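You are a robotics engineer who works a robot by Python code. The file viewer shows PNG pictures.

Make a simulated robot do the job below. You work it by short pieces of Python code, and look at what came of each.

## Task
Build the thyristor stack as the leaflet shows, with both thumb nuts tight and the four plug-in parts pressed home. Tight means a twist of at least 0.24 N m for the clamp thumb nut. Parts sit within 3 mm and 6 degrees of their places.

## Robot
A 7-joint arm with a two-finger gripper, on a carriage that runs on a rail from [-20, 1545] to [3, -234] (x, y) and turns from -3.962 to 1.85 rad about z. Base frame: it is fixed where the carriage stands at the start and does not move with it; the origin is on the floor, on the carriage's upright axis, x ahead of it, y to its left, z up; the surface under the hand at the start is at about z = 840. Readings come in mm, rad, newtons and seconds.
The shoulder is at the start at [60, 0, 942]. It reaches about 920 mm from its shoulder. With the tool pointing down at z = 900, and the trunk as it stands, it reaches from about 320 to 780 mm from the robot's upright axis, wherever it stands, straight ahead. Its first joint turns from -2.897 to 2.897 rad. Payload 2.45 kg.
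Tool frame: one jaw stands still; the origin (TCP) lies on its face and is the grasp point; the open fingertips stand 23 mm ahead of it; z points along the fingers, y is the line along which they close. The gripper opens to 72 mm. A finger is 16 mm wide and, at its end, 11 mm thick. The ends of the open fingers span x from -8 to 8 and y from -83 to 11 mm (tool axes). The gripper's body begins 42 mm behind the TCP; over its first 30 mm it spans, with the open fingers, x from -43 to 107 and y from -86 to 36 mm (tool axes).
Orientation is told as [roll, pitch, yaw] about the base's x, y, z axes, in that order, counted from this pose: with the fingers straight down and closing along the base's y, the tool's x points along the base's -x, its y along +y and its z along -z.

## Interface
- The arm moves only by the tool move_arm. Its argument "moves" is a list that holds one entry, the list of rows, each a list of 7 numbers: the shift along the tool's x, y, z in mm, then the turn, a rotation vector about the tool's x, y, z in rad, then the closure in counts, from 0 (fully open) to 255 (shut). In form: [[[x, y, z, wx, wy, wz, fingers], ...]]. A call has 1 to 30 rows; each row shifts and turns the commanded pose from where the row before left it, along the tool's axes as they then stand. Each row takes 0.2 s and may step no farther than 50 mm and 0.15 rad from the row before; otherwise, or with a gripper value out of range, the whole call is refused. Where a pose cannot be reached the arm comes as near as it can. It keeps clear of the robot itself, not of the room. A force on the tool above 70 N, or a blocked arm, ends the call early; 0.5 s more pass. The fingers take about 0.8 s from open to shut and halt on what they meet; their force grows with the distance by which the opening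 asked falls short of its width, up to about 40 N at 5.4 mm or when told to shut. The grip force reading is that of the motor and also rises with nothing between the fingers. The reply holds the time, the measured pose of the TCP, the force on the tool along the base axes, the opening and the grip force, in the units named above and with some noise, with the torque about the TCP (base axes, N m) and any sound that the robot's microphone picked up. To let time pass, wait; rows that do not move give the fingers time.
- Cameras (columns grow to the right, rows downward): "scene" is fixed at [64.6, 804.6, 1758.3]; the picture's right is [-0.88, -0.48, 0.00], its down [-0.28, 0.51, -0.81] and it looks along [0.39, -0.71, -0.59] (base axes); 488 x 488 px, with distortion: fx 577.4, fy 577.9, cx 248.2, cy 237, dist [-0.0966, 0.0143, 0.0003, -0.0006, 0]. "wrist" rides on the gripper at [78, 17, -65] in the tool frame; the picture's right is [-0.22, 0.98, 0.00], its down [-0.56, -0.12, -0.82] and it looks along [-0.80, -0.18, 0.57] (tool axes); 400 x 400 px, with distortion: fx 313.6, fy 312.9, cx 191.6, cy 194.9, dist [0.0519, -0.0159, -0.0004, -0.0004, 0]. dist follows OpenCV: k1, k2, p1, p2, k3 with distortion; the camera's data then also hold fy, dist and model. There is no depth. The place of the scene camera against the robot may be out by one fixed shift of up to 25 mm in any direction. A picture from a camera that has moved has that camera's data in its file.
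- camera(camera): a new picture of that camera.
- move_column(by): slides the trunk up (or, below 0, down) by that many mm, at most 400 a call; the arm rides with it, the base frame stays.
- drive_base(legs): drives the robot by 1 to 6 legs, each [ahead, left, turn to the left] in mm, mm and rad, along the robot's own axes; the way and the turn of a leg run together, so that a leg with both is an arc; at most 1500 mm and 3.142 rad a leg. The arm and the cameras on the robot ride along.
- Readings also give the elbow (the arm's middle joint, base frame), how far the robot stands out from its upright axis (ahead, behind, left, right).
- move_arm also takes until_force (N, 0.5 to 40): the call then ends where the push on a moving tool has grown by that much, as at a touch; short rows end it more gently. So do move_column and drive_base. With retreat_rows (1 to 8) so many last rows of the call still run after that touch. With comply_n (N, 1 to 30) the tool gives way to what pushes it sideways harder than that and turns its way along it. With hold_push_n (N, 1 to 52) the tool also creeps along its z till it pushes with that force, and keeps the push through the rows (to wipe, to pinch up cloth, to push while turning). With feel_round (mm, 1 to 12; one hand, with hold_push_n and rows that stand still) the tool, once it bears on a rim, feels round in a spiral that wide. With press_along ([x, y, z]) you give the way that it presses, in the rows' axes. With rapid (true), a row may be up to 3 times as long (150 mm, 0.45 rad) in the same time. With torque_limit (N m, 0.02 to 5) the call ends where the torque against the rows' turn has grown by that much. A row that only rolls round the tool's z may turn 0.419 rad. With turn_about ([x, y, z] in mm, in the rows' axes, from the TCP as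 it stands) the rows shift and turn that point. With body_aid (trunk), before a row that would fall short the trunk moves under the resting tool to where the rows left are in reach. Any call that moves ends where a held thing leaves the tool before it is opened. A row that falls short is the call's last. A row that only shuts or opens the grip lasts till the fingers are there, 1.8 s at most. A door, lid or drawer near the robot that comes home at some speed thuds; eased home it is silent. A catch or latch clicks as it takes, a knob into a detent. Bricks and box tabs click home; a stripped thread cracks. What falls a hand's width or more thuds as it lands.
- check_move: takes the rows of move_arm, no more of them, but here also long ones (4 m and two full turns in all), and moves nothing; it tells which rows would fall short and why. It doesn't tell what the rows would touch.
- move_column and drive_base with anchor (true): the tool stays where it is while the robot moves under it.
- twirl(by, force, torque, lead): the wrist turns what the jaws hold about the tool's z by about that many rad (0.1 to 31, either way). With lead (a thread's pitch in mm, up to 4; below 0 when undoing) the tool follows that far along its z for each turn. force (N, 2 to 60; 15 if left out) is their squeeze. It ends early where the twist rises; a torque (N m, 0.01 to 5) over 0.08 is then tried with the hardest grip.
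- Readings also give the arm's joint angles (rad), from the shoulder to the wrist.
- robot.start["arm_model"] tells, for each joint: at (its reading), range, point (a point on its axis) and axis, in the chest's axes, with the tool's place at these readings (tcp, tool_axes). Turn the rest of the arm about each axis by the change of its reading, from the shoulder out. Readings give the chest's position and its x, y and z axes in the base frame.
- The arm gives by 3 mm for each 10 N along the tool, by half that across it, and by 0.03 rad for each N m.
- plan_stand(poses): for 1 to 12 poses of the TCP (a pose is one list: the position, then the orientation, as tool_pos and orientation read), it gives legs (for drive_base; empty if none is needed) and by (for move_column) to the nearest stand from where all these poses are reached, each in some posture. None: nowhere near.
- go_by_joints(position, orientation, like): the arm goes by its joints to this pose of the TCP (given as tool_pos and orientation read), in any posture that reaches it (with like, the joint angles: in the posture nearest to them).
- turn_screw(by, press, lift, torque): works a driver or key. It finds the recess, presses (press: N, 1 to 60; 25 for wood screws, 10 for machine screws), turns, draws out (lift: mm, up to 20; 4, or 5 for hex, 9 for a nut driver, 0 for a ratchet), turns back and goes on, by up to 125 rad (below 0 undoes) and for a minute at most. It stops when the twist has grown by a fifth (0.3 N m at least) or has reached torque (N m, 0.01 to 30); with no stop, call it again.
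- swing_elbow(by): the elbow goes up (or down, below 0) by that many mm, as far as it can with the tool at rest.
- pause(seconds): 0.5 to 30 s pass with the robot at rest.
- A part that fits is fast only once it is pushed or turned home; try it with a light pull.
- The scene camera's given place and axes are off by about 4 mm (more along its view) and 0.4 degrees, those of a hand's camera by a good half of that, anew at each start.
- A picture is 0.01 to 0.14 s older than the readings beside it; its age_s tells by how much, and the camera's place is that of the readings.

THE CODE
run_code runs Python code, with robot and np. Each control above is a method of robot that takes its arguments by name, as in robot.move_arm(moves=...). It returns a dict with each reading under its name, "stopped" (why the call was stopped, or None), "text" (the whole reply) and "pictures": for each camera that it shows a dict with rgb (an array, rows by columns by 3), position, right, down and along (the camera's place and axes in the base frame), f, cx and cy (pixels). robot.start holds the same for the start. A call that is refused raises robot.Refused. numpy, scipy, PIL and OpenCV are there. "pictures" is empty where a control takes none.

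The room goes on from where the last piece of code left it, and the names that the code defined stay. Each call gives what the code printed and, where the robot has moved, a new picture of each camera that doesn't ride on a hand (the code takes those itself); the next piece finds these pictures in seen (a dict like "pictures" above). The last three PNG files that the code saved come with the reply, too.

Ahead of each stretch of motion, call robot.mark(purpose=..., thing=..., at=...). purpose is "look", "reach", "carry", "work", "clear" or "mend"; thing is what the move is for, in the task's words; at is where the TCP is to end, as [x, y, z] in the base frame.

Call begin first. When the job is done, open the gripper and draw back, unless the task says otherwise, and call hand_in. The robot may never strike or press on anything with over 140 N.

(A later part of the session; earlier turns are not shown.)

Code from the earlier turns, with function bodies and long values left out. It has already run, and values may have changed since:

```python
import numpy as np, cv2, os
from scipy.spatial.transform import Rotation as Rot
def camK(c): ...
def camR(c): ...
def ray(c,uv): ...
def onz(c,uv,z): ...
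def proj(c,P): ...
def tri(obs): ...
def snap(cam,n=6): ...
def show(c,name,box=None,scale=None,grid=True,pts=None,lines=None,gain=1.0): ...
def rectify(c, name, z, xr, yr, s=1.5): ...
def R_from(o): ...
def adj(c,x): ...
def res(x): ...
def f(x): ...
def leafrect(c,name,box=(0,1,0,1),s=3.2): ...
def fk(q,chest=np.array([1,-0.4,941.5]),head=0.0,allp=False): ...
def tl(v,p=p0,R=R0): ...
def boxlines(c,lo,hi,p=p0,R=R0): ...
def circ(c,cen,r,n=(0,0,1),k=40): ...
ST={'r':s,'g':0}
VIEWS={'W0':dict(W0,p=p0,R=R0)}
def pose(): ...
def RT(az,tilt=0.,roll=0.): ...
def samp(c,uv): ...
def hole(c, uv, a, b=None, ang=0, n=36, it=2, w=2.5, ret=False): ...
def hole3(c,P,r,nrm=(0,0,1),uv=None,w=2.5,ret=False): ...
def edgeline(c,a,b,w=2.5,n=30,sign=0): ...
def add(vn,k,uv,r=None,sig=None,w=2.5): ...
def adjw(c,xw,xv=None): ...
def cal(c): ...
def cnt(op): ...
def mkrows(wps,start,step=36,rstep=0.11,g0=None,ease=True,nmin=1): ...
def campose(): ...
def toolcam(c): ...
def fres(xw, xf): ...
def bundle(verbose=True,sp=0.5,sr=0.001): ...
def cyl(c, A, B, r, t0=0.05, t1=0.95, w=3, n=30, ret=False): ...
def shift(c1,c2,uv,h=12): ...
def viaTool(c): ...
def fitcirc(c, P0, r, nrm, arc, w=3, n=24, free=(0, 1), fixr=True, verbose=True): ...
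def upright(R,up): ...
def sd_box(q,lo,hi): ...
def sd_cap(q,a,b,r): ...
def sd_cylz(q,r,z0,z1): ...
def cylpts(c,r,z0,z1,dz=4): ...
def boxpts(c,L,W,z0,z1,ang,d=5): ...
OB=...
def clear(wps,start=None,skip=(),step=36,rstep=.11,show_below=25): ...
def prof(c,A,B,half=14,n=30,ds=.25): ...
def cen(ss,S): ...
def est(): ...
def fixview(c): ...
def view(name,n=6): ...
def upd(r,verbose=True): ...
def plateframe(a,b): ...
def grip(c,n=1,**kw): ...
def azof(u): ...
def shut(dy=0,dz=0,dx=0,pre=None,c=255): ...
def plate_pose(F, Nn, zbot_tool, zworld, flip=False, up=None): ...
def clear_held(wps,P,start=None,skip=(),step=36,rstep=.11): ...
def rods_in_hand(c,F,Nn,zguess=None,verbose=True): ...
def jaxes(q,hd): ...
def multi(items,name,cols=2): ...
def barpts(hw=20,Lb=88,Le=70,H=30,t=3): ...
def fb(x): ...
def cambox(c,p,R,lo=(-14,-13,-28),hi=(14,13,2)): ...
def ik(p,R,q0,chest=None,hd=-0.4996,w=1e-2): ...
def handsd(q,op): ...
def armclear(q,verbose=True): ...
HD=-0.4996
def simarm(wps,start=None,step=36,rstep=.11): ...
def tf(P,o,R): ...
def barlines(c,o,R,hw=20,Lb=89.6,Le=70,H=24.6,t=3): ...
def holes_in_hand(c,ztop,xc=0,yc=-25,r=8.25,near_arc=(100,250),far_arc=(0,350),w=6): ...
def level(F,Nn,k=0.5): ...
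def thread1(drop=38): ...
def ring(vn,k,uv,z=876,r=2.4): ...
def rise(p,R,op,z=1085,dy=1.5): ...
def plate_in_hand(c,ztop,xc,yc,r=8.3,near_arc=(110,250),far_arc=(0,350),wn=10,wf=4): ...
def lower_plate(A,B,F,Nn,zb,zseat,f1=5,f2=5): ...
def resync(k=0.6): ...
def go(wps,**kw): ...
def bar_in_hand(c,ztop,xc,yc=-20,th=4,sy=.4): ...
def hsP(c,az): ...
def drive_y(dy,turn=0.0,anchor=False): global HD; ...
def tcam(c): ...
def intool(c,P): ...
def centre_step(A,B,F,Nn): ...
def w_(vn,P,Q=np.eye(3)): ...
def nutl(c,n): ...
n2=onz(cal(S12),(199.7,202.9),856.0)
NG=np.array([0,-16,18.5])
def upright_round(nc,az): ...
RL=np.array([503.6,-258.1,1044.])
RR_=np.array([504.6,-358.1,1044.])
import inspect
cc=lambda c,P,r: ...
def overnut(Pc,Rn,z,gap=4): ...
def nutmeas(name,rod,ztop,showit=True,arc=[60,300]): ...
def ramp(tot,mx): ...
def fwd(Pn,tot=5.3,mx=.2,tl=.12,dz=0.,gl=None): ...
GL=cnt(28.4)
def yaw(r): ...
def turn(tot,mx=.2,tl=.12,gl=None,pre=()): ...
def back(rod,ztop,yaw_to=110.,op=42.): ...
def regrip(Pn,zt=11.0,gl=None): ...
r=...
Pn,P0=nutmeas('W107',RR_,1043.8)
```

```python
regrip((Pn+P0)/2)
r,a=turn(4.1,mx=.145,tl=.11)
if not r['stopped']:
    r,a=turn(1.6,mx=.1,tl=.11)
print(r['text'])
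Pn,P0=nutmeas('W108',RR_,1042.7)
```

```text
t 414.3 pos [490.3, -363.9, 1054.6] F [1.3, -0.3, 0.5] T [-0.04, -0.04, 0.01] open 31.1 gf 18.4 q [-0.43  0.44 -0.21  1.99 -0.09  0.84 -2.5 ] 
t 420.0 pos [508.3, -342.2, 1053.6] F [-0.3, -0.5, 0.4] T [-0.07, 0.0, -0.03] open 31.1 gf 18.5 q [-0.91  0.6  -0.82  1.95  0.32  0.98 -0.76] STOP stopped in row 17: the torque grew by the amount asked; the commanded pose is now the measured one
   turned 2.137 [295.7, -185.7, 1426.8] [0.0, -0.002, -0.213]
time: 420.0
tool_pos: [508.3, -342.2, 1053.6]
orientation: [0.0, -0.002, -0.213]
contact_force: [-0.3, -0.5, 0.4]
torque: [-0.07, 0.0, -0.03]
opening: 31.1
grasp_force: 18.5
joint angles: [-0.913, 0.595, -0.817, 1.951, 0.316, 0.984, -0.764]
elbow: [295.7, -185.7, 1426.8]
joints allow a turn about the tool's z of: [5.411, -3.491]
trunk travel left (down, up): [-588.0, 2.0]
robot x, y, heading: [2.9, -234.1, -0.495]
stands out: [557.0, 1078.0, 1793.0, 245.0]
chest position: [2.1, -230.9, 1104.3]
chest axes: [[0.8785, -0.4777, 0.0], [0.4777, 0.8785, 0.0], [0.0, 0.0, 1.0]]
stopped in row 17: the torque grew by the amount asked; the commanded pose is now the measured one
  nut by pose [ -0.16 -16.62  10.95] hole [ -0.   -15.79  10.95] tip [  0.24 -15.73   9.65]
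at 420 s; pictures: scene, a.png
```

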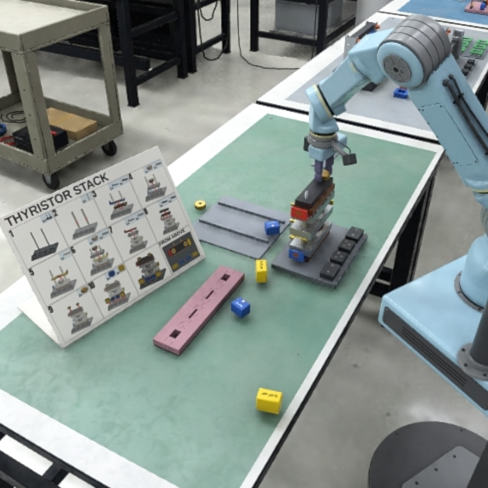

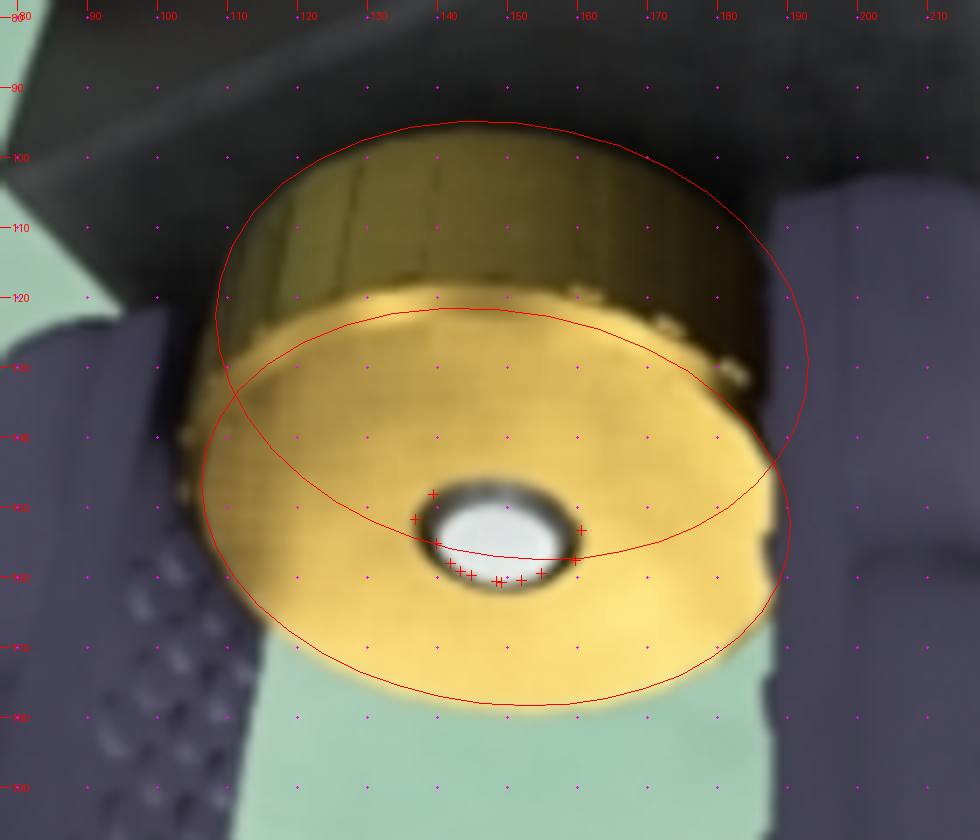

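```python
r,a=turn(0.5,mx=.035,tl=.13)
print(r['text'])
```

```text
t 425.7 pos [514.3, -346.1, 1053.3] F [0.3, -1.5, -0.1] T [-0.03, -0.04, 0.11] open 31.1 gf 18.4 q [-0.99  0.67 -0.96  1.93  0.41  1.07 -0.4 ] 
   turned 0.497 [308.9, -162.9, 1409.8] [0.001, -0.004, -0.71]
time: 425.7
tool_pos: [514.3, -346.1, 1053.3]
orientation: [0.001, -0.004, -0.71]
contact_force: [0.3, -1.5, -0.1]
torque: [-0.03, -0.04, 0.11]
opening: 31.1
grasp_force: 18.4
joint angles: [-0.988, 0.672, -0.958, 1.927, 0.408, 1.068, -0.4]
elbow: [308.9, -162.9, 1409.8]
joints allow a turn about the tool's z of: [4.887, -4.014]
trunk travel left (down, up): [-588.0, 2.0]
robot x, y, heading: [2.9, -234.1, -0.495]
stands out: [566.0, 1077.0, 1793.0, 245.0]
chest position: [2.2, -231.0, 1104.6]
chest axes: [[0.8785, -0.4777, -0.0002], [0.4777, 0.8785, 0.0], [0.0002, -0.0001, 1.0]]
at 426 s; pictures: scene
```

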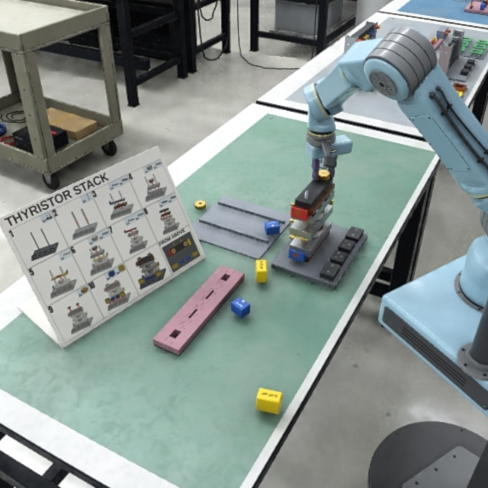

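```python
def twist(n=20,verbose=True):
    rs=[robot.camera(camera='wrist') for i in range(n)]
    F=np.array([r['contact_force'] for r in rs]); T=np.array([r['torque'] for r in rs]); y=rs[-1]['orientation'][2]
    arm=-0.0155*np.array([-np.sin(y),np.cos(y),0]); tz=T[:,2]-np.cross(arm,F)[:,2]
    if verbose: print('   F',F.mean(0).round(2),'T',T.mean(0).round(3),'twist',tz.mean().round(3),'+-',(tz.std()/np.sqrt(n)).round(3),'sd',tz.std().round(3),'t',rs[-1]['time'])
    return tz.mean()
twist()
```

```text
Traceback (most recent call last):
  File "code128", line 7, in <module>
    twist()
    ~~~~~^^
  File "code128", line 3, in twist
    F=np.array([r['contact_force'] for r in rs]); T=np.array([r['torque'] for r in rs]); y=rs[-1]['orientation'][2]
                ~^^^^^^^^^^^^^^^^^
KeyError: 'contact_force'
at 426 s; pictures: none, as the robot has not moved
```

```python
r0=robot.camera(camera='wrist'); print(r0.keys()); print(r0['text']); print([k for k in dir(robot) if not k.startswith('_')])
```

```text
dict_keys(['stopped', 'text', 'taken', 'pictures'])
taken
['Refused', 'start']
at 426 s; pictures: none, as the robot has not moved
```

```python
def tw1(r):
    y=r['orientation'][2]; arm=-0.0155*np.array([-np.sin(y),np.cos(y),0]); F=r.get('mean force',r['contact_force'])
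    return r['torque'][2]-np.cross(arm,F)[2]
def twist(n=3):
    v=[tw1(ST['r'])]
    for i in range(n):
        r=upd(robot.pause(seconds=0.5),False); v.append(tw1(r))
    print('   twist',np.round(v,3),'mean',np.mean(v).round(3),'F',r['mean force']); return np.mean(v)
twist(3)
```

```text
twist [0.091 0.024 0.063 0.025] mean 0.051 F [0.33, -1.09, -0.27]
at 427 s; pictures: scene
```

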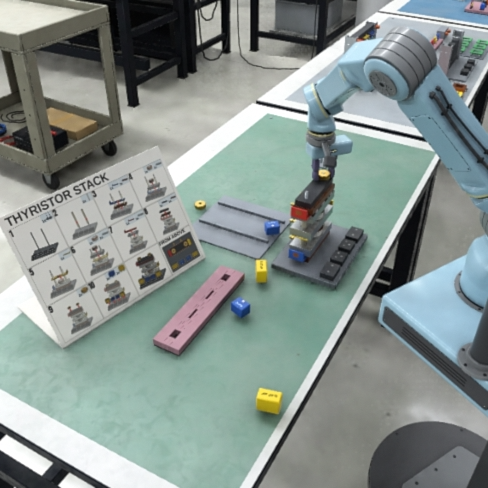

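```python
r,a=turn(2.9,mx=.1,tl=.13)
twist(2)
Pn,P0=nutmeas('W109',RR_,1042.7)
```

```text
t 432.8 pos [512.3, -371.6, 1053.5] F [-0.2, -0.3, -0.4] T [-0.01, 0.04, -0.07] open 30.4 gf 15.9 q [-1.11  1.03 -1.44  1.91  0.64  1.53  1.02] STOP stopped in row 21: the torque grew by the amount asked; the commanded pose is now the measured one
   turned 1.952 [361.9, -91.7, 1307.9] [0.003, 0.0, -2.663]
   twist [-0.075 -0.021 -0.031] mean -0.042 F [0.53, 0.21, 0.46]
  nut by pose [ -0.73 -15.65  11.13] hole [ -0.17 -15.47  11.13] tip [  0.19 -15.38   9.83]
at 434 s; pictures: scene, a.png
```

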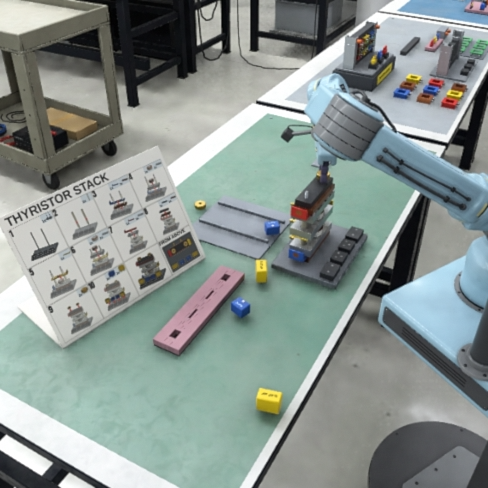

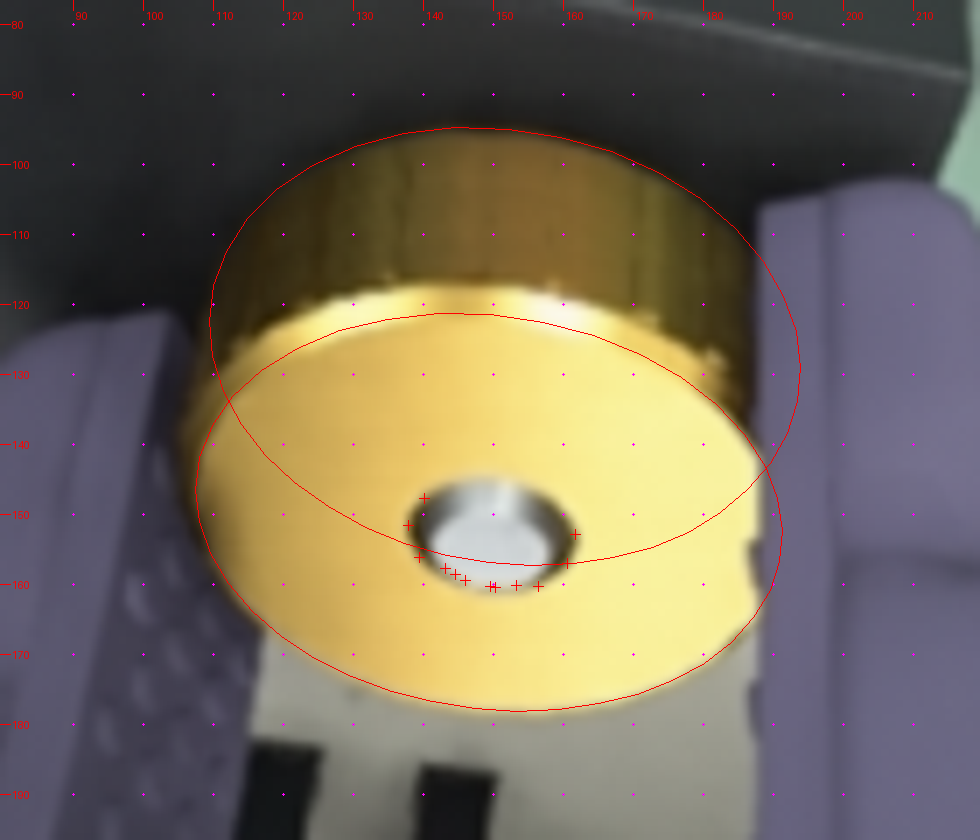

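```python
r,a=turn(0.15,mx=.03,tl=.3)
twist(3)
```

```text
t 436.0 pos [509.4, -373.8, 1054.1] F [-0.3, -0.8, 0.3] T [0.07, 0.01, 0.21] open 30.4 gf 15.8 q [-1.12  1.06 -1.47  1.92  0.64  1.57  1.13] 
   turned 0.147 [365.5, -88.4, 1300.7] [0.002, -0.001, -2.809]
   twist [0.202 0.125 0.082 0.024] mean 0.108 F [-0.54, 0.43, 0.0]
at 437 s; pictures: scene
```

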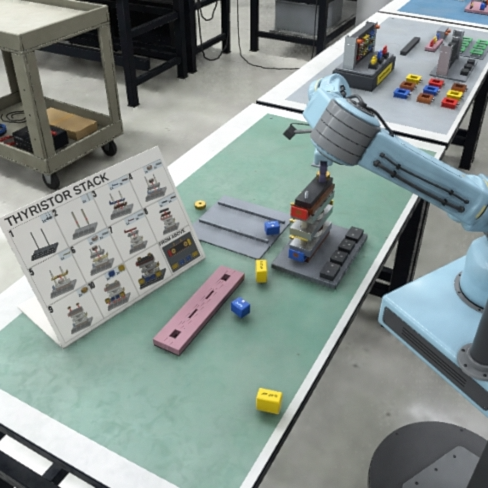

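```python
view('W110'); VIEWS['S14']=snap('scene',8)
multi([(cal('W102'),(280,150,390,250),6),(cal('W99'),(330,160,400,240),6),(cal('S14'),(275,165,345,235),9),(cal('W110'),(0,0,400,400),2)],'/tmp/a.png')
print(OB.keys()); print(n2, NG)
```

```text
dict_keys(['rodL', 'rodR', 'base', 'sockets', 'stand', 'gate1', 'rack', 'leaf', 'cap1', 'nut2', 'stack', 'pegs', 'cap2', 'gate2', 'pink'])
[ 857.931 -337.897  856.   ] [  0.  -16.   18.5]
at 437 s; pictures: a.png
```

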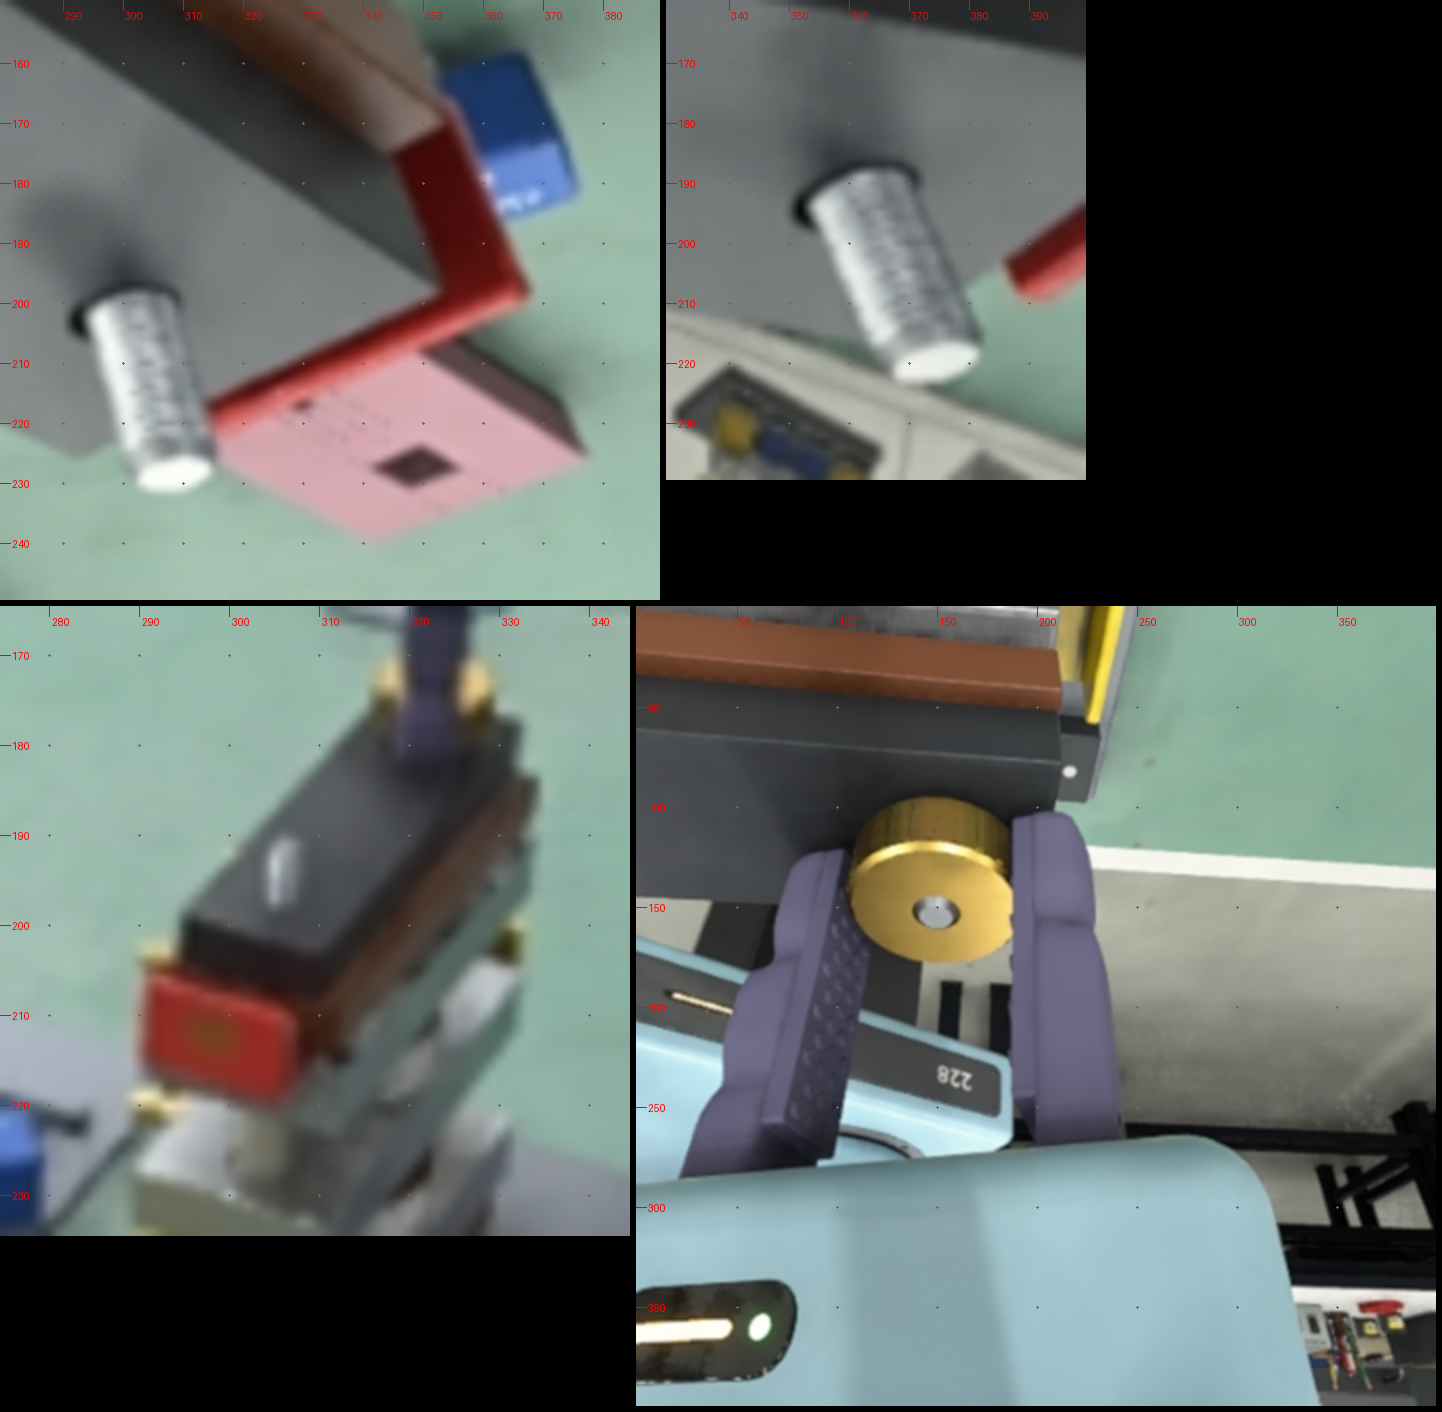

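```python
print(tri([(cal('W102'),(367,198)),(cal('S14'),(307.3,209.3))]))
print(tri([(cal('W99'),(391,208.5)),(cal('S14'),(291,205))]))
print(OB['stack'].min(0),OB['stack'].max(0))
# add nut1 to obstacles
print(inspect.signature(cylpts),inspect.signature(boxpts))
q0=np.array([-0.22,0.408,0.122,1.895,-0.325,0.981,0.089])
for az in (-8,-15,-25):
  for tilt in (24,27,30,33,36):
    Rg=RT(az,tilt); pg=np.r_[n2[:2],850]-Rg@(NG+[0,-4,0])
    q,e=ik(pg,Rg,np.array([-0.3,1.2,0.0,0.6,0,1.2,0.1]),hd=HD)
    W=pg-Rg[:,2]*181.6
    print(az,tilt,'q',q.round(2),'e',round(e,1),'wrist dist',round(np.linalg.norm(W-[54,-261,1106])),'armclear',round(armclear(q,False)))
```

```text
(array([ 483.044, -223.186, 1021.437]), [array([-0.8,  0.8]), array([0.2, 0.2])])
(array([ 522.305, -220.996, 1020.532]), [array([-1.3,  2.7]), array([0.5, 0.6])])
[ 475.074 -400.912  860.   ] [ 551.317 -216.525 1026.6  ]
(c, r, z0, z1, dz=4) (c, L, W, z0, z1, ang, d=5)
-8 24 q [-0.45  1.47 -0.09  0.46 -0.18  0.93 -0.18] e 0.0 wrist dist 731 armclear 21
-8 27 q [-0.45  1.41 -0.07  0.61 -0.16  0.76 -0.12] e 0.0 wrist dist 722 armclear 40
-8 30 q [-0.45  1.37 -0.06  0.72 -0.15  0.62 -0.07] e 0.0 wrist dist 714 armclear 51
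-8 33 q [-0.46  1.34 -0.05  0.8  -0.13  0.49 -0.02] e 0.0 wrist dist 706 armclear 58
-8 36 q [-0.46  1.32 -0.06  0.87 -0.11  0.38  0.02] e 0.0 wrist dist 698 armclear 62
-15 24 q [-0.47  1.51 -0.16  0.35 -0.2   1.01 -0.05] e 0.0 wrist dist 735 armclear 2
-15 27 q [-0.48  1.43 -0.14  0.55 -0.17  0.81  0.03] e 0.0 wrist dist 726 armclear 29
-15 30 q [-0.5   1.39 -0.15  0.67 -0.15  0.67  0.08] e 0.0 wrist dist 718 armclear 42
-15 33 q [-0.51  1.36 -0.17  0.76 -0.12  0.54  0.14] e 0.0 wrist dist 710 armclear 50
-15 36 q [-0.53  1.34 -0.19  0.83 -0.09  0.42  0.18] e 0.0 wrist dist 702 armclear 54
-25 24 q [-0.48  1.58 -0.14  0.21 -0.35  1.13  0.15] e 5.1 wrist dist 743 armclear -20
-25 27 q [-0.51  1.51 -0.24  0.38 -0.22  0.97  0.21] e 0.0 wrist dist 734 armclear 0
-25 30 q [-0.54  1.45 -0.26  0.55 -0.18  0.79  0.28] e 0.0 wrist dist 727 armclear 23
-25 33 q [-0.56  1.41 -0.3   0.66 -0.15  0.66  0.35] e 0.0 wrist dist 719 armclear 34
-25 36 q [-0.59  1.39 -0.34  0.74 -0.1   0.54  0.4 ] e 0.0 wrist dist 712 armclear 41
at 437 s; pictures: none, as the robot has not moved
```

```python
OB['nut1']=cylpts(RR_[:2],16,1030,1043)
Rg=RT(-5,35); pg=np.r_[n2[:2],850]-Rg@(NG+[0,-4,0])
ST['cmd']=est(); p,R=ST['cmd']; y=np.degrees(yaw(ST['r'])); g=cnt(44)
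pa=p+R[:,1]*4
wps=[(pa+[0,0,4],R,g),(pa+[0,0,30],RT(y+8),g),(np.array([540,-365,1110.]),RT(y+45),g),(np.array([690,-335,1080.]),RT(-50,15),g),(pg+[-25,0,100],RT(-10,32),g),(pg+[0,0,42],Rg,g)]
clear(wps,start=ST['cmd'],step=40,rstep=.13); simarm(wps,step=40,rstep=.13); go(wps,dry=True,step=40,rstep=.13)
clear([(pg,Rg)],start=(pg+[0,0,42],Rg),skip=('nut2',))
for az in (-30,0,30,50):
    Rp=RT(az,35); pp=np.r_[RL[:2],1042]-Rp@NG
    q,e=ik(pp,Rp,np.array([-0.3,0.4,0.0,2.1,0,0.5,0.1]),hd=HD); print(az,pp.round(),q.round(2),round(e,1))
    clear([(pp,Rp)],start=(pp+[0,0,40],Rp),skip=('rodL',))
```

```text
clearances [((-0.6, 0.25), ('nut1', 'mov')), ((1.1, 0.25), ('nut1', 'fix')), ((8.3, 0.25), ('stack', 'fix')), ((8.3, 0.25), ('stack', 'mov')), ((11.7, 0.25), ('rodR', 'mov')), ((13.2, 0.25), ('rodR', 'fix'))] rows 24
   sim q [-0.61  1.29 -0.5   0.9   0.7   0.56 -0.6 ] err 0.0 min arm clear 81
   arm clear {'upper': 98, 'hub': 94, 'root': 81, 'fore': 91} elbow [ 455. -232. 1185.]
24 every row is in reach
  clearances [((6.3, 2), ('rack', 'cam')), ((13.6, 2), ('rack', 'mov')), ((16.5, 2), ('rack', 'fix')), ((16.7, 2), ('rack', 'brk'))] rows 2
-30 [ 502. -239. 1057.] [-0.62  0.35  0.1   2.3  -1.68  0.49  2.04] 0.0
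  clearances [((7.1, 2), ('stack', 'mov')), ((7.3, 2), ('stack', 'fix'))] rows 2
0 [ 493. -242. 1057.] [-0.62  0.3  -0.07  2.39  0.11 -0.19  0.04] 0.0
  clearances [((7.2, 2), ('stack', 'fix')), ((7.2, 2), ('stack', 'mov'))] rows 2
30 [ 486. -250. 1057.] [ 0.33  0.44  0.86  2.36 -0.4  -0.04 -0.21] 0.0
  clearances [((7.1, 2), ('stack', 'mov')), ((7.2, 2), ('stack', 'fix'))] rows 2
50 [ 485. -256. 1057.] [ 0.57  0.64  1.14  2.28 -0.41  0.23 -0.74] 0.0
  clearances [((7.1, 2), ('stack', 'mov')), ((7.3, 2), ('stack', 'fix'))] rows 2
at 437 s; pictures: scene
```

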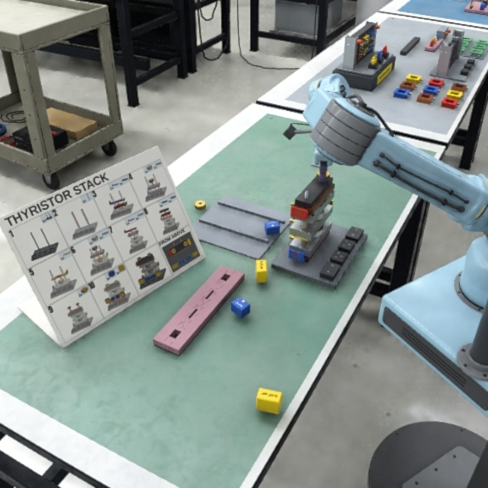

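```python
Rg=RT(-5,31); pg=np.r_[n2[:2],850]-Rg@(NG+[0,-4,0])
wps=[(pa+[0,0,4],R,g),(pa+[0,0,30],RT(y+8),g),(np.array([540,-365,1110.]),RT(y+45),g),(np.array([690,-335,1080.]),RT(-50,15),g),(pg+[-25,0,100],RT(-10,29),g),(pg+[0,0,42],Rg,g)]
simarm(wps+[(pg,Rg)],step=40,rstep=.13); clear([(pg,Rg)],start=(pg+[0,0,42],Rg),skip=('nut2',))
robot.mark(purpose='reach',thing='second thumb nut',at=pg.tolist())
grip(g)
r=go(wps,step=40,rstep=.13); print(r['elbow']); armclear(r['joint angles'])
view('W111'); c=tcam(VIEWS['W111']); P0=intool('W111',n2); p1,R1=toolcam(VIEWS['W111']); up=R1.T@[0,0,1]
Pn,pn=fitcirc(c,P0,4.2,up,[-180,180],w=3); print(P0, p1+R1@Pn)
show(c,'/tmp/a.png',scale=3,pts=pn[::3])
```

```text
sim q [-0.6   1.4  -0.55  0.76  0.65  0.67 -0.54] err 0.0 min arm clear 41
   arm clear {'upper': 54, 'hub': 51, 'root': 41, 'fore': 61} elbow [ 462. -238. 1142.]
  clearances [((14.3, 2), ('rack', 'mov')), ((14.5, 2), ('rack', 'cam')), ((17.2, 2), ('rack', 'fix'))] rows 2
t 438.0 pos [509.4, -374.0, 1054.1] F [-0.29, -0.88, 0.07] T [-0.02, -0.03, -0.02] open 43.3 gf 0.0 q [-1.12  1.06 -1.47  1.92  0.64  1.57  1.13] 
t 443.4 pos [850.1, -315.5, 907.8] F [0.6, 0.3, 0.4] T [0.03, 0.01, 0.0] open 43.3 gf 0.1 q [-0.62  1.33 -0.56  0.8   0.62  0.72 -0.55] 
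   rows 24 est [ 849.2 -316.4  908. ] err [-1.   0.8  0.1] [-0.1  0.7 -1. ] est-cmd [-1.   0.8  0.1]
[458.6, -231.2, 1172.9]
   arm clear {'upper': 84, 'hub': 78, 'root': 73, 'fore': 89} elbow [ 458. -233. 1172.]
   circle [ 17.54 -19.94  50.07] r 4.2 res 0.1
[ 17.668 -20.685  49.993] [ 858.143 -337.167  856.   ]
at 443 s; pictures: scene, a.png
```

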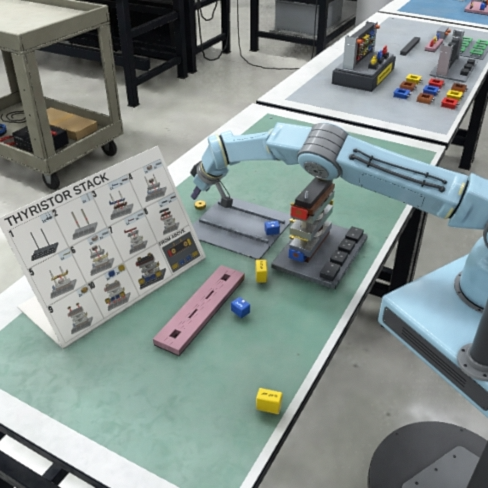

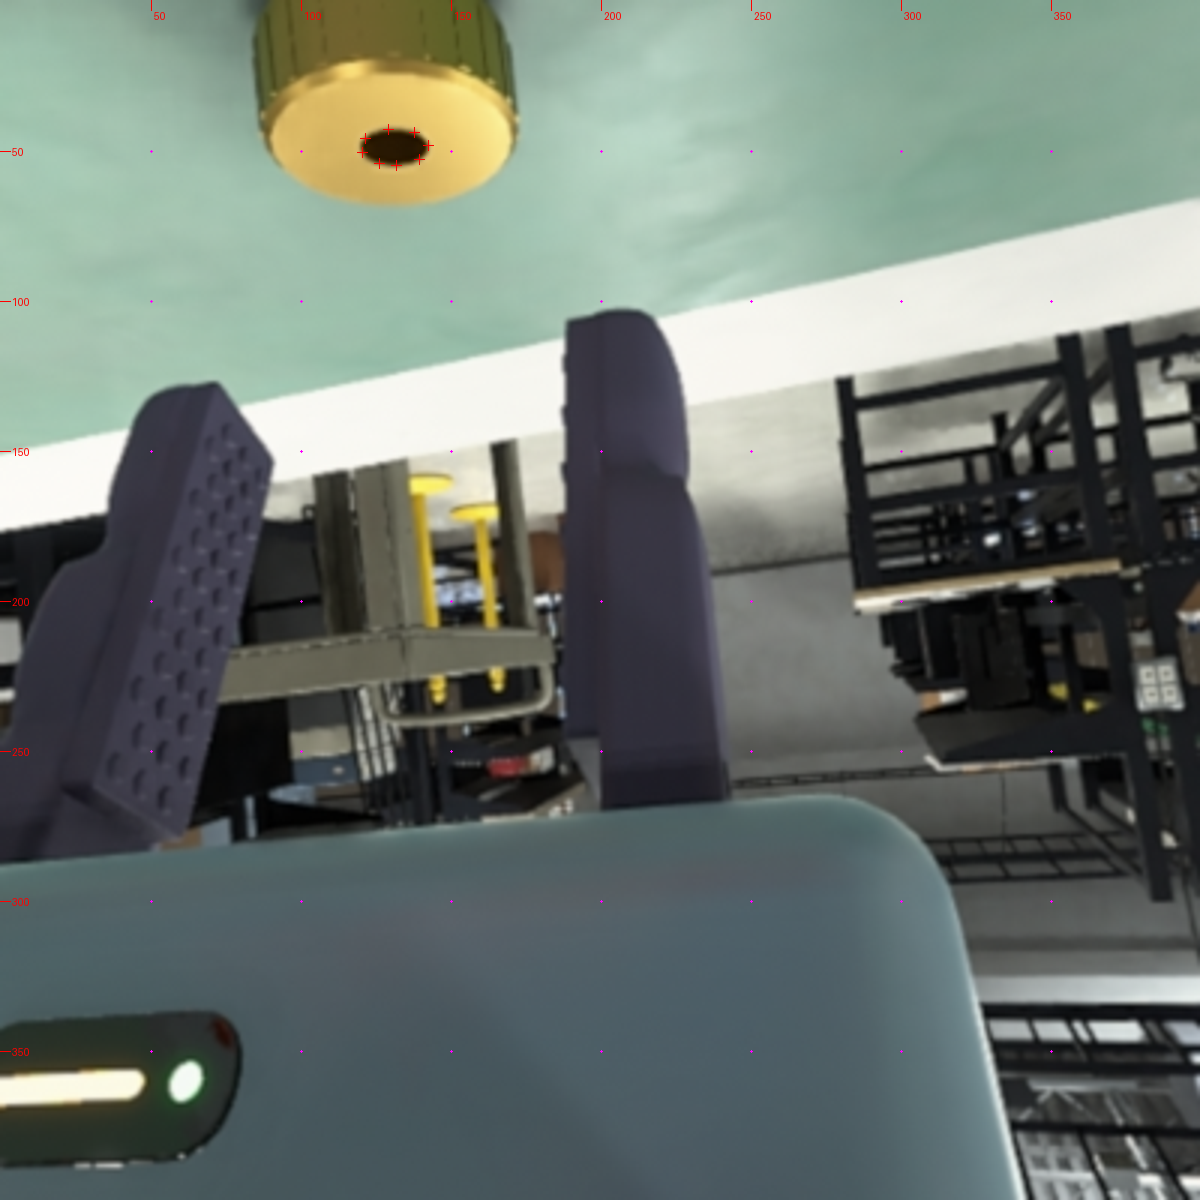

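```python
n2=p1+R1@Pn; pg=np.r_[n2[:2],850.4]-Rg@(NG+[0,-4.5,0])
simarm([(pg,Rg)],step=20)
r=go([(pg,Rg)],step=20); armclear(r['joint angles'])
view('W112'); c=tcam(VIEWS['W112']); P0=intool('W112',n2); p1,R1=toolcam(VIEWS['W112']); up=R1.T@[0,0,1]
Pn,pn=fitcirc(c,P0,4.2,up,[-180,180],w=3); print(P0, p1+R1@Pn,'centre',Pn-6*up)
show(c,'/tmp/a.png',(50,60,250,220),5,pts=pn[::3])
```

```text
sim q [-0.6   1.4  -0.55  0.76  0.65  0.67 -0.54] err 0.0 min arm clear 42
   arm clear {'upper': 55, 'hub': 51, 'root': 42, 'fore': 62} elbow [ 462. -237. 1142.]
t 444.7 pos [852.1, -316.9, 865.7] F [0.4, 1.0, -0.1] T [0.01, 0.0, 0.01] open 43.3 gf 0.0 q [-0.6   1.41 -0.55  0.73  0.63  0.68 -0.52] 
   rows 4 est [ 851.6 -316.9  865.9] err [ 1.2 -1.  -0.3] [-0.1 -1.  -2.8] est-cmd [ 1.2 -1.  -0.3]
   arm clear {'upper': 50, 'hub': 46, 'root': 38, 'fore': 60} elbow [ 463. -239. 1137.]
   circle [ -4.54 -21.47  14.35] r 4.2 res 0.19
[ -1.982 -19.607  12.809] [ 860.954 -339.297  856.   ] centre [ -1.449 -21.47   19.494]
at 445 s; pictures: scene, a.png
```

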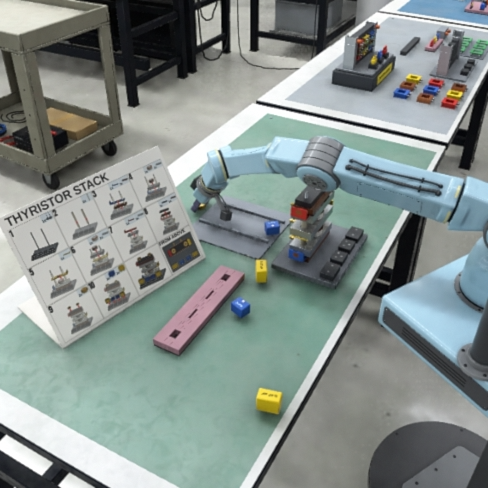

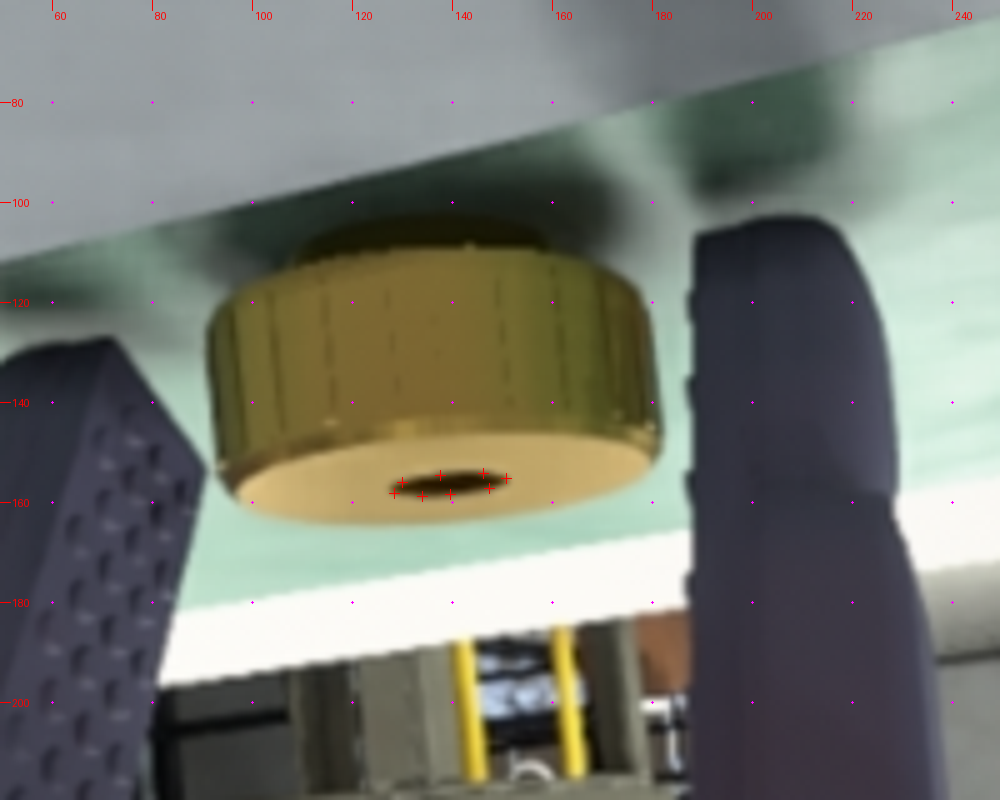

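```python
r=shut(dy=-4.2,pre=cnt(37))
view('W113'); c=tcam(VIEWS['W113']); P0=intool('W113',n2); p1,R1=toolcam(VIEWS['W113']); up=R1.T@[0,0,1]
print(P0,up)
def circ3(P,r,nrm,n=48):
    nrm=np.array(nrm,float); e1=np.cross(nrm,[0,1,0.]); e1/=np.linalg.norm(e1); e2=np.cross(nrm,e1); t=np.linspace(0,2*np.pi,n)[:,None]
    return P+r*(np.cos(t)*e1+np.sin(t)*e2)
def nutlines(c,P,up): return [proj(c,circ3(P-up*d,r_,up)) for d,r_ in [(0,4.2),(0,15),(1,16),(12,16),(16,9)]]
show(c,'/tmp/a.png',(80,80,220,190),7,lines=nutlines(c,P0,up))
```

```text
t 445.4 pos [851.1, -321.7, 864.6] F [-0.5, 0.2, -0.1] T [0.02, -0.01, -0.02] open 30.8 gf 39.5 q [-0.59  1.41 -0.54  0.74  0.63  0.68 -0.53] 
[ -2.239 -15.049  12.733] [-0.515  0.    -0.857]
at 445 s; pictures: scene, a.png
```

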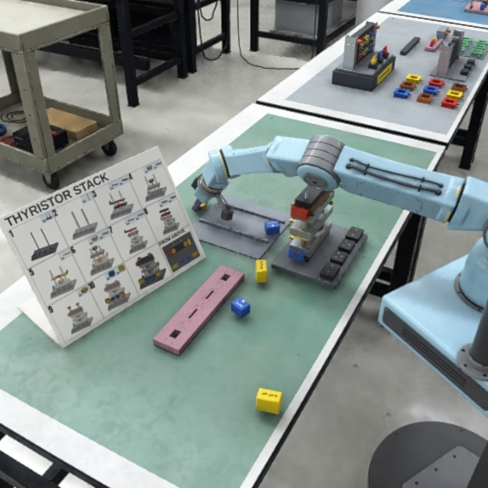

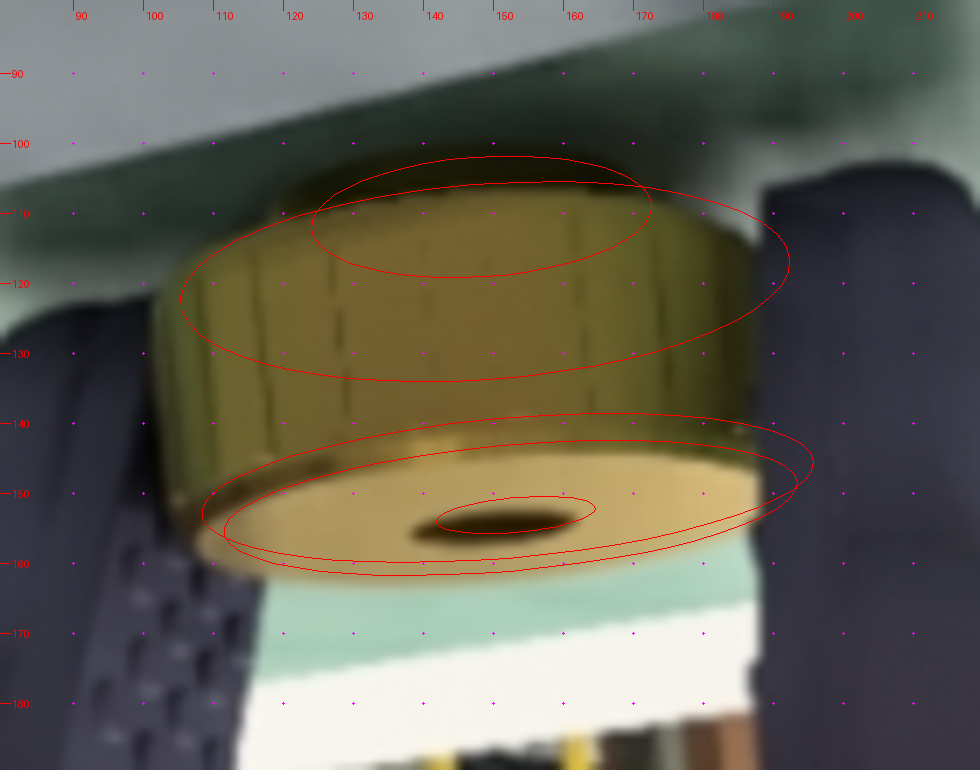

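```python
d=ray(c,(150.0,154.8))[0]; Ph2=c['position']+d*((-15.55-c['position'][1])/d[1]); print(Ph2,P0)
up2=up.copy()
Ph2=0.6*Ph2+0.4*(c['position']+d*((P0-c['position'])@d)); NB2=Ph2-16*up2; print(Ph2,NB2)
show(c,'/tmp/a.png',(80,80,220,190),7,lines=nutlines(c,Ph2,up2))
HELD=np.vstack([circ3(Ph2-up2*dd,16,up2,24) for dd in (0,12)]+[circ3(NB2,9,up2,12)])
p,R=ST['cmd']
for azp in (-40,-30,-20):
    Rp=RT(azp,31); ph=RL+[0,0,22]-Rp@NB2
    wps=[(p+[0,0,25],R),(p+[-25,5,110],R),(np.array([690,-280,1080.]),RT(-12,31)),(ph+[50,0,22],RT(azp*.85,31)),(ph,Rp)]
    print(azp,ph); clear(wps,start=ST['cmd'],skip=('nut2',),step=42); clear_held(wps,HELD,skip=('nut2',),step=42); simarm(wps+[(ph-[0,0,35],Rp)],step=42); go(wps+[(ph-[0,0,35],Rp)],dry=True,step=42)
```

```text
[ -0.523 -15.55   10.511] [ -2.239 -15.049  12.733]
[ -1.219 -15.839  11.178] [  7.019 -15.844  24.894]
-40 [ 508.572 -241.589 1090.953]
  clearances [((19.3, 0.25), ('rack', 'mov')), ((20.1, 0.25), ('rack', 'cam')), ((20.1, 0.25), ('rack', 'fix')), ((23.3, 13), ('rodL', 'mov'))] rows 13
  held clearances {'rodL': (22.3, 13), 'rack': (9.5, 0.3)} rows 13
   sim q [-1.55  0.66 -1.13  2.21  0.71  0.33  0.03] err 0.0 min arm clear 56
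   arm clear {'upper': 375, 'hub': 459, 'root': 361, 'fore': 154} elbow [ 218.  -49. 1414.]
14 every row is in reach
-30 [ 505.629 -240.976 1090.953]
  clearances [((19.3, 0.25), ('rack', 'mov')), ((20.1, 0.25), ('rack', 'cam')), ((20.1, 0.25), ('rack', 'fix')), ((23.3, 13), ('rodL', 'mov'))] rows 13
  held clearances {'rodL': (22.3, 13), 'rack': (9.5, 0.3)} rows 13
   sim q [-1.43  0.53 -0.96  2.26  0.72  0.17 -0.11] err 0.0 min arm clear 56
   arm clear {'upper': 377, 'hub': 465, 'root': 365, 'fore': 154} elbow [ 216.  -98. 1443.]
14 every row is in reach
-20 [ 502.625 -240.884 1090.953]
  clearances [((19.3, 0.25), ('rack', 'mov')), ((20.1, 0.25), ('rack', 'cam')), ((20.1, 0.25), ('rack', 'fix')), ((23.3, 13), ('rodL', 'mov'))] rows 13
  held clearances {'rodL': (22.3, 13), 'rack': (9.5, 0.3)} rows 13
   sim q [-1.22  0.42 -0.71  2.3   0.71  0.05 -0.25] err 0.0 min arm clear 56
   arm clear {'upper': 378, 'hub': 468, 'root': 366, 'fore': 154} elbow [ 216. -152. 1464.]
14 every row is in reach
at 445 s; pictures: scene, a.png
```

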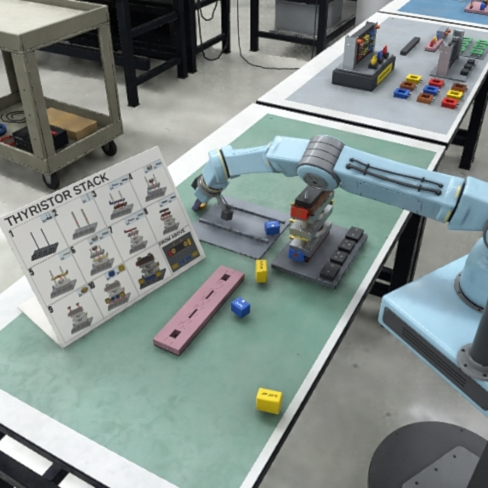

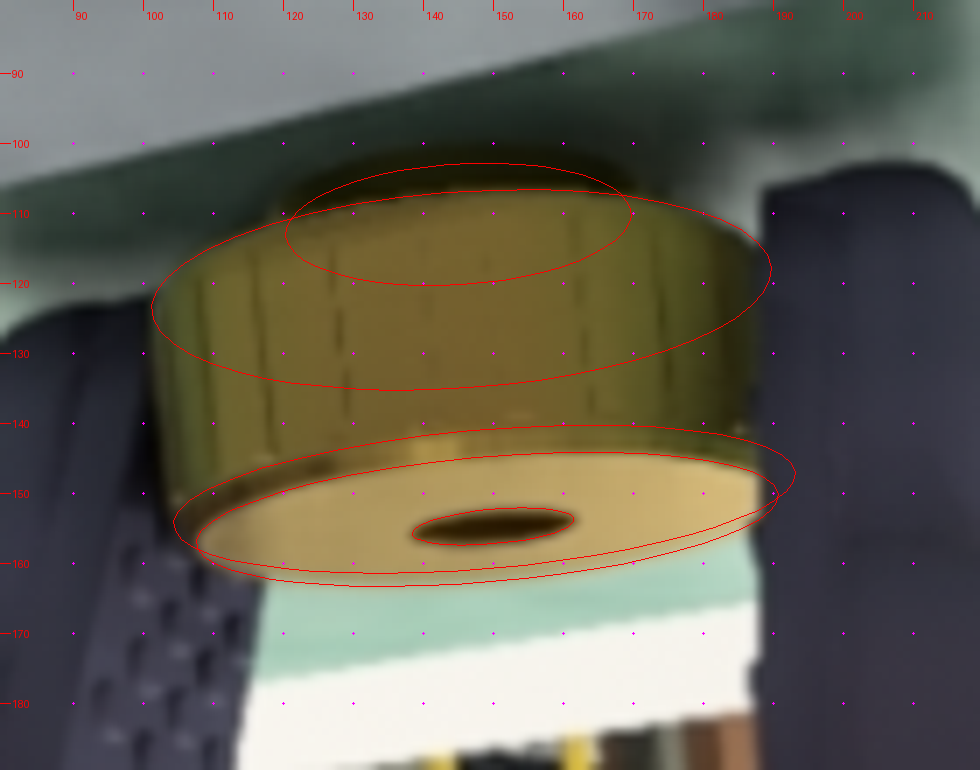

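```python
azp=-40; Rp=RT(azp,31); ph=RL+[0,0,12]-Rp@NB2
wps=[(p+[0,0,25],R),(p+[-25,5,110],R),(np.array([690,-280,1085.]),RT(-14,31)),(ph+[45,0,32],RT(azp*.9,31)),(ph+[0,0,10],Rp),(ph,Rp)]
clear(wps,start=ST['cmd'],skip=('nut2',),step=38); clear_held(wps,HELD,skip=('nut2',),step=38)
robot.mark(purpose='carry',thing='second thumb nut',at=(ph-[0,0,24]).tolist())
r=go(wps,step=38); print(r['elbow'])
OB.pop('nut2',None)
view('W114'); c=tcam(VIEWS['W114']); p1,R1=toolcam(VIEWS['W114']); up=R1.T@[0,0,1]; T0=intool('W114',RL); print('tip by pose',T0,'off',R1@(T0-NB2),'up',up,up2)
show(c,'/tmp/a.png',(80,20,220,180),7,lines=nutlines(c,Ph2,up2)+[proj(c,circ3(T0,3,up)),proj(c,circ3(T0-up,4,up)),proj(c,circ3(T0-17.4*up,4,up))])
```

```text
clearances [((13.5, 15), ('rodL', 'mov')), ((18.9, 15), ('rodL', 'fix')), ((19.0, 0.25), ('rack', 'mov')), ((19.5, 0.25), ('rack', 'cam')), ((19.8, 0.25), ('rack', 'fix'))] rows 15
  held clearances {'rodL': (12.6, 15), 'rack': (9.0, 0.3), 'stack': (29.4, 15)} rows 15
t 448.9 pos [507.1, -240.9, 1082.3] F [-0.8, -0.8, -1.2] T [0.0, -0.01, -0.01] open 30.8 gf 39.5 q [-1.61  0.66 -1.23  2.18  0.61  0.42  0.05] 
   rows 15 est [ 508.4 -241.3 1082. ] err [-0.2  0.3  1. ] [-5.1  1.5  2.5] est-cmd [-0.2  0.3  1. ]
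[203.6, -42.8, 1419.6]
tip by pose [ 13.586 -15.776  36.239] off [  0.192  -0.16  -13.106] up [-0.517 -0.005 -0.856] [-0.515  0.    -0.857]
at 449 s; pictures: scene, a.png
```

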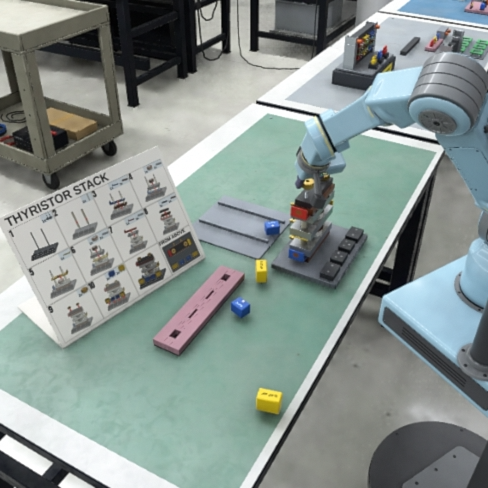

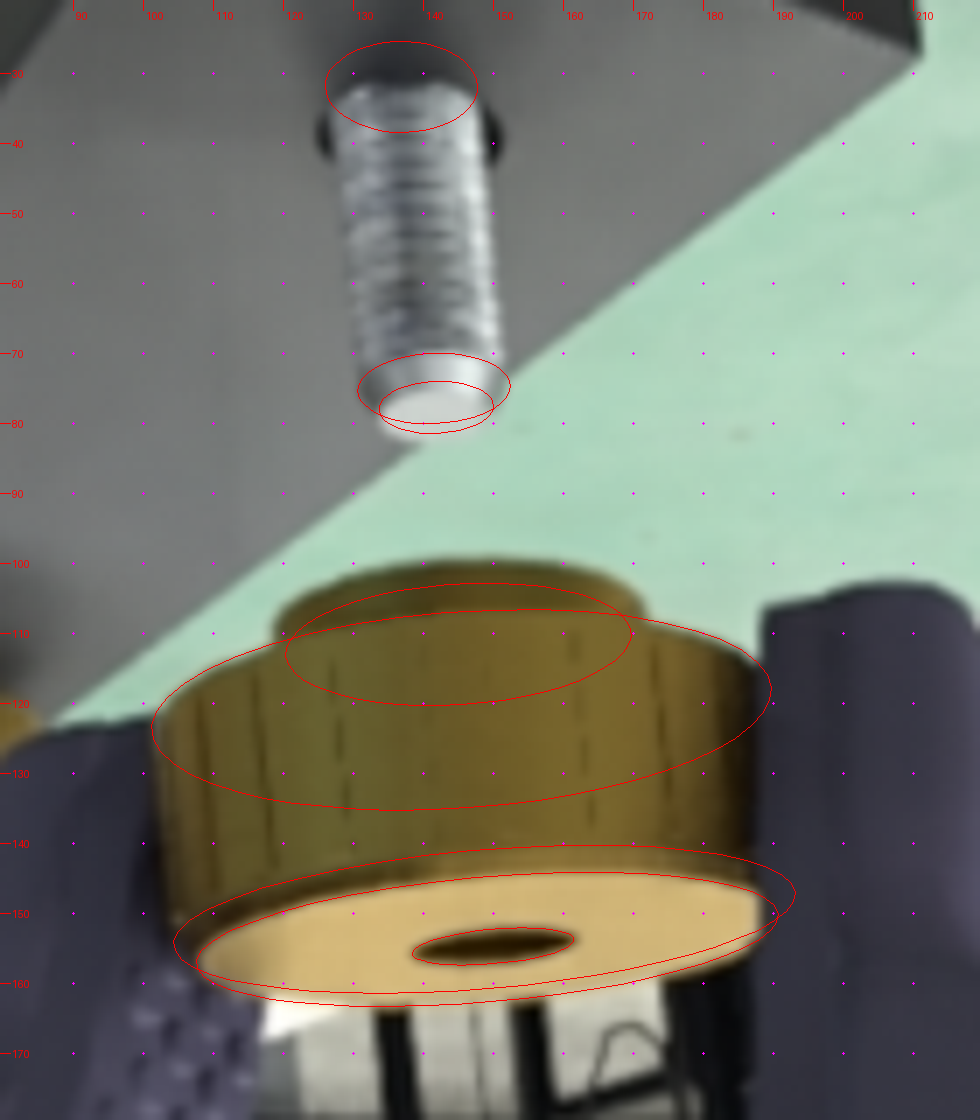

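```python
p,R=ST['cmd']; off=R1@(T0-NB2); off[2]=0; off+=R1[:,1]*(-0.2)
rv=Rot.from_matrix(R1.T@Rp).as_rotvec(); print(off,rv)
dn=-up
rows=[[*map(float,R1.T@off+dn*5),0.,0.,0.,255]]+[[*map(float,dn*4),0.,0.,0.,255]]+[[*map(float,dn*2.5),0.,0.,0.,255]]*8
r=upd(robot.move_arm(moves=[rows],until_force=5)); ST['cmd']=est()
def look2(name):
    view(name); c=tcam(VIEWS[name]); p1,R1=toolcam(VIEWS[name]); up=R1.T@[0,0,1]; T0=intool(name,RL); print('tip by pose',T0,'off',R1@(T0-NB2))
    show(c,'/tmp/a.png',(80,40,220,180),7,lines=nutlines(c,Ph2,up2)+[proj(c,circ3(T0-up,4,up)),proj(c,circ3(T0-15.7*up,4,up))])
look2('W115')
```

```text
[ 0.064 -0.313  0.001] [-0.003  0.003  0.004]
t 451.3 pos [508.7, -241.4, 1058.0] F [0.8, -1.8, 0.7] T [-0.04, -0.04, -0.03] open 30.3 gf 39.6 q [-1.55  0.66 -1.13  2.21  0.68  0.33  0.04] STOP stopped in row 10: the force on the tool changed by as much as was asked; the commanded pose now lies on the row's line, as far along as the tool got
tip by pose [  1.843 -15.223  15.286] off [ 0.013  0.882 10.895]
at 451 s; pictures: scene, a.png
```

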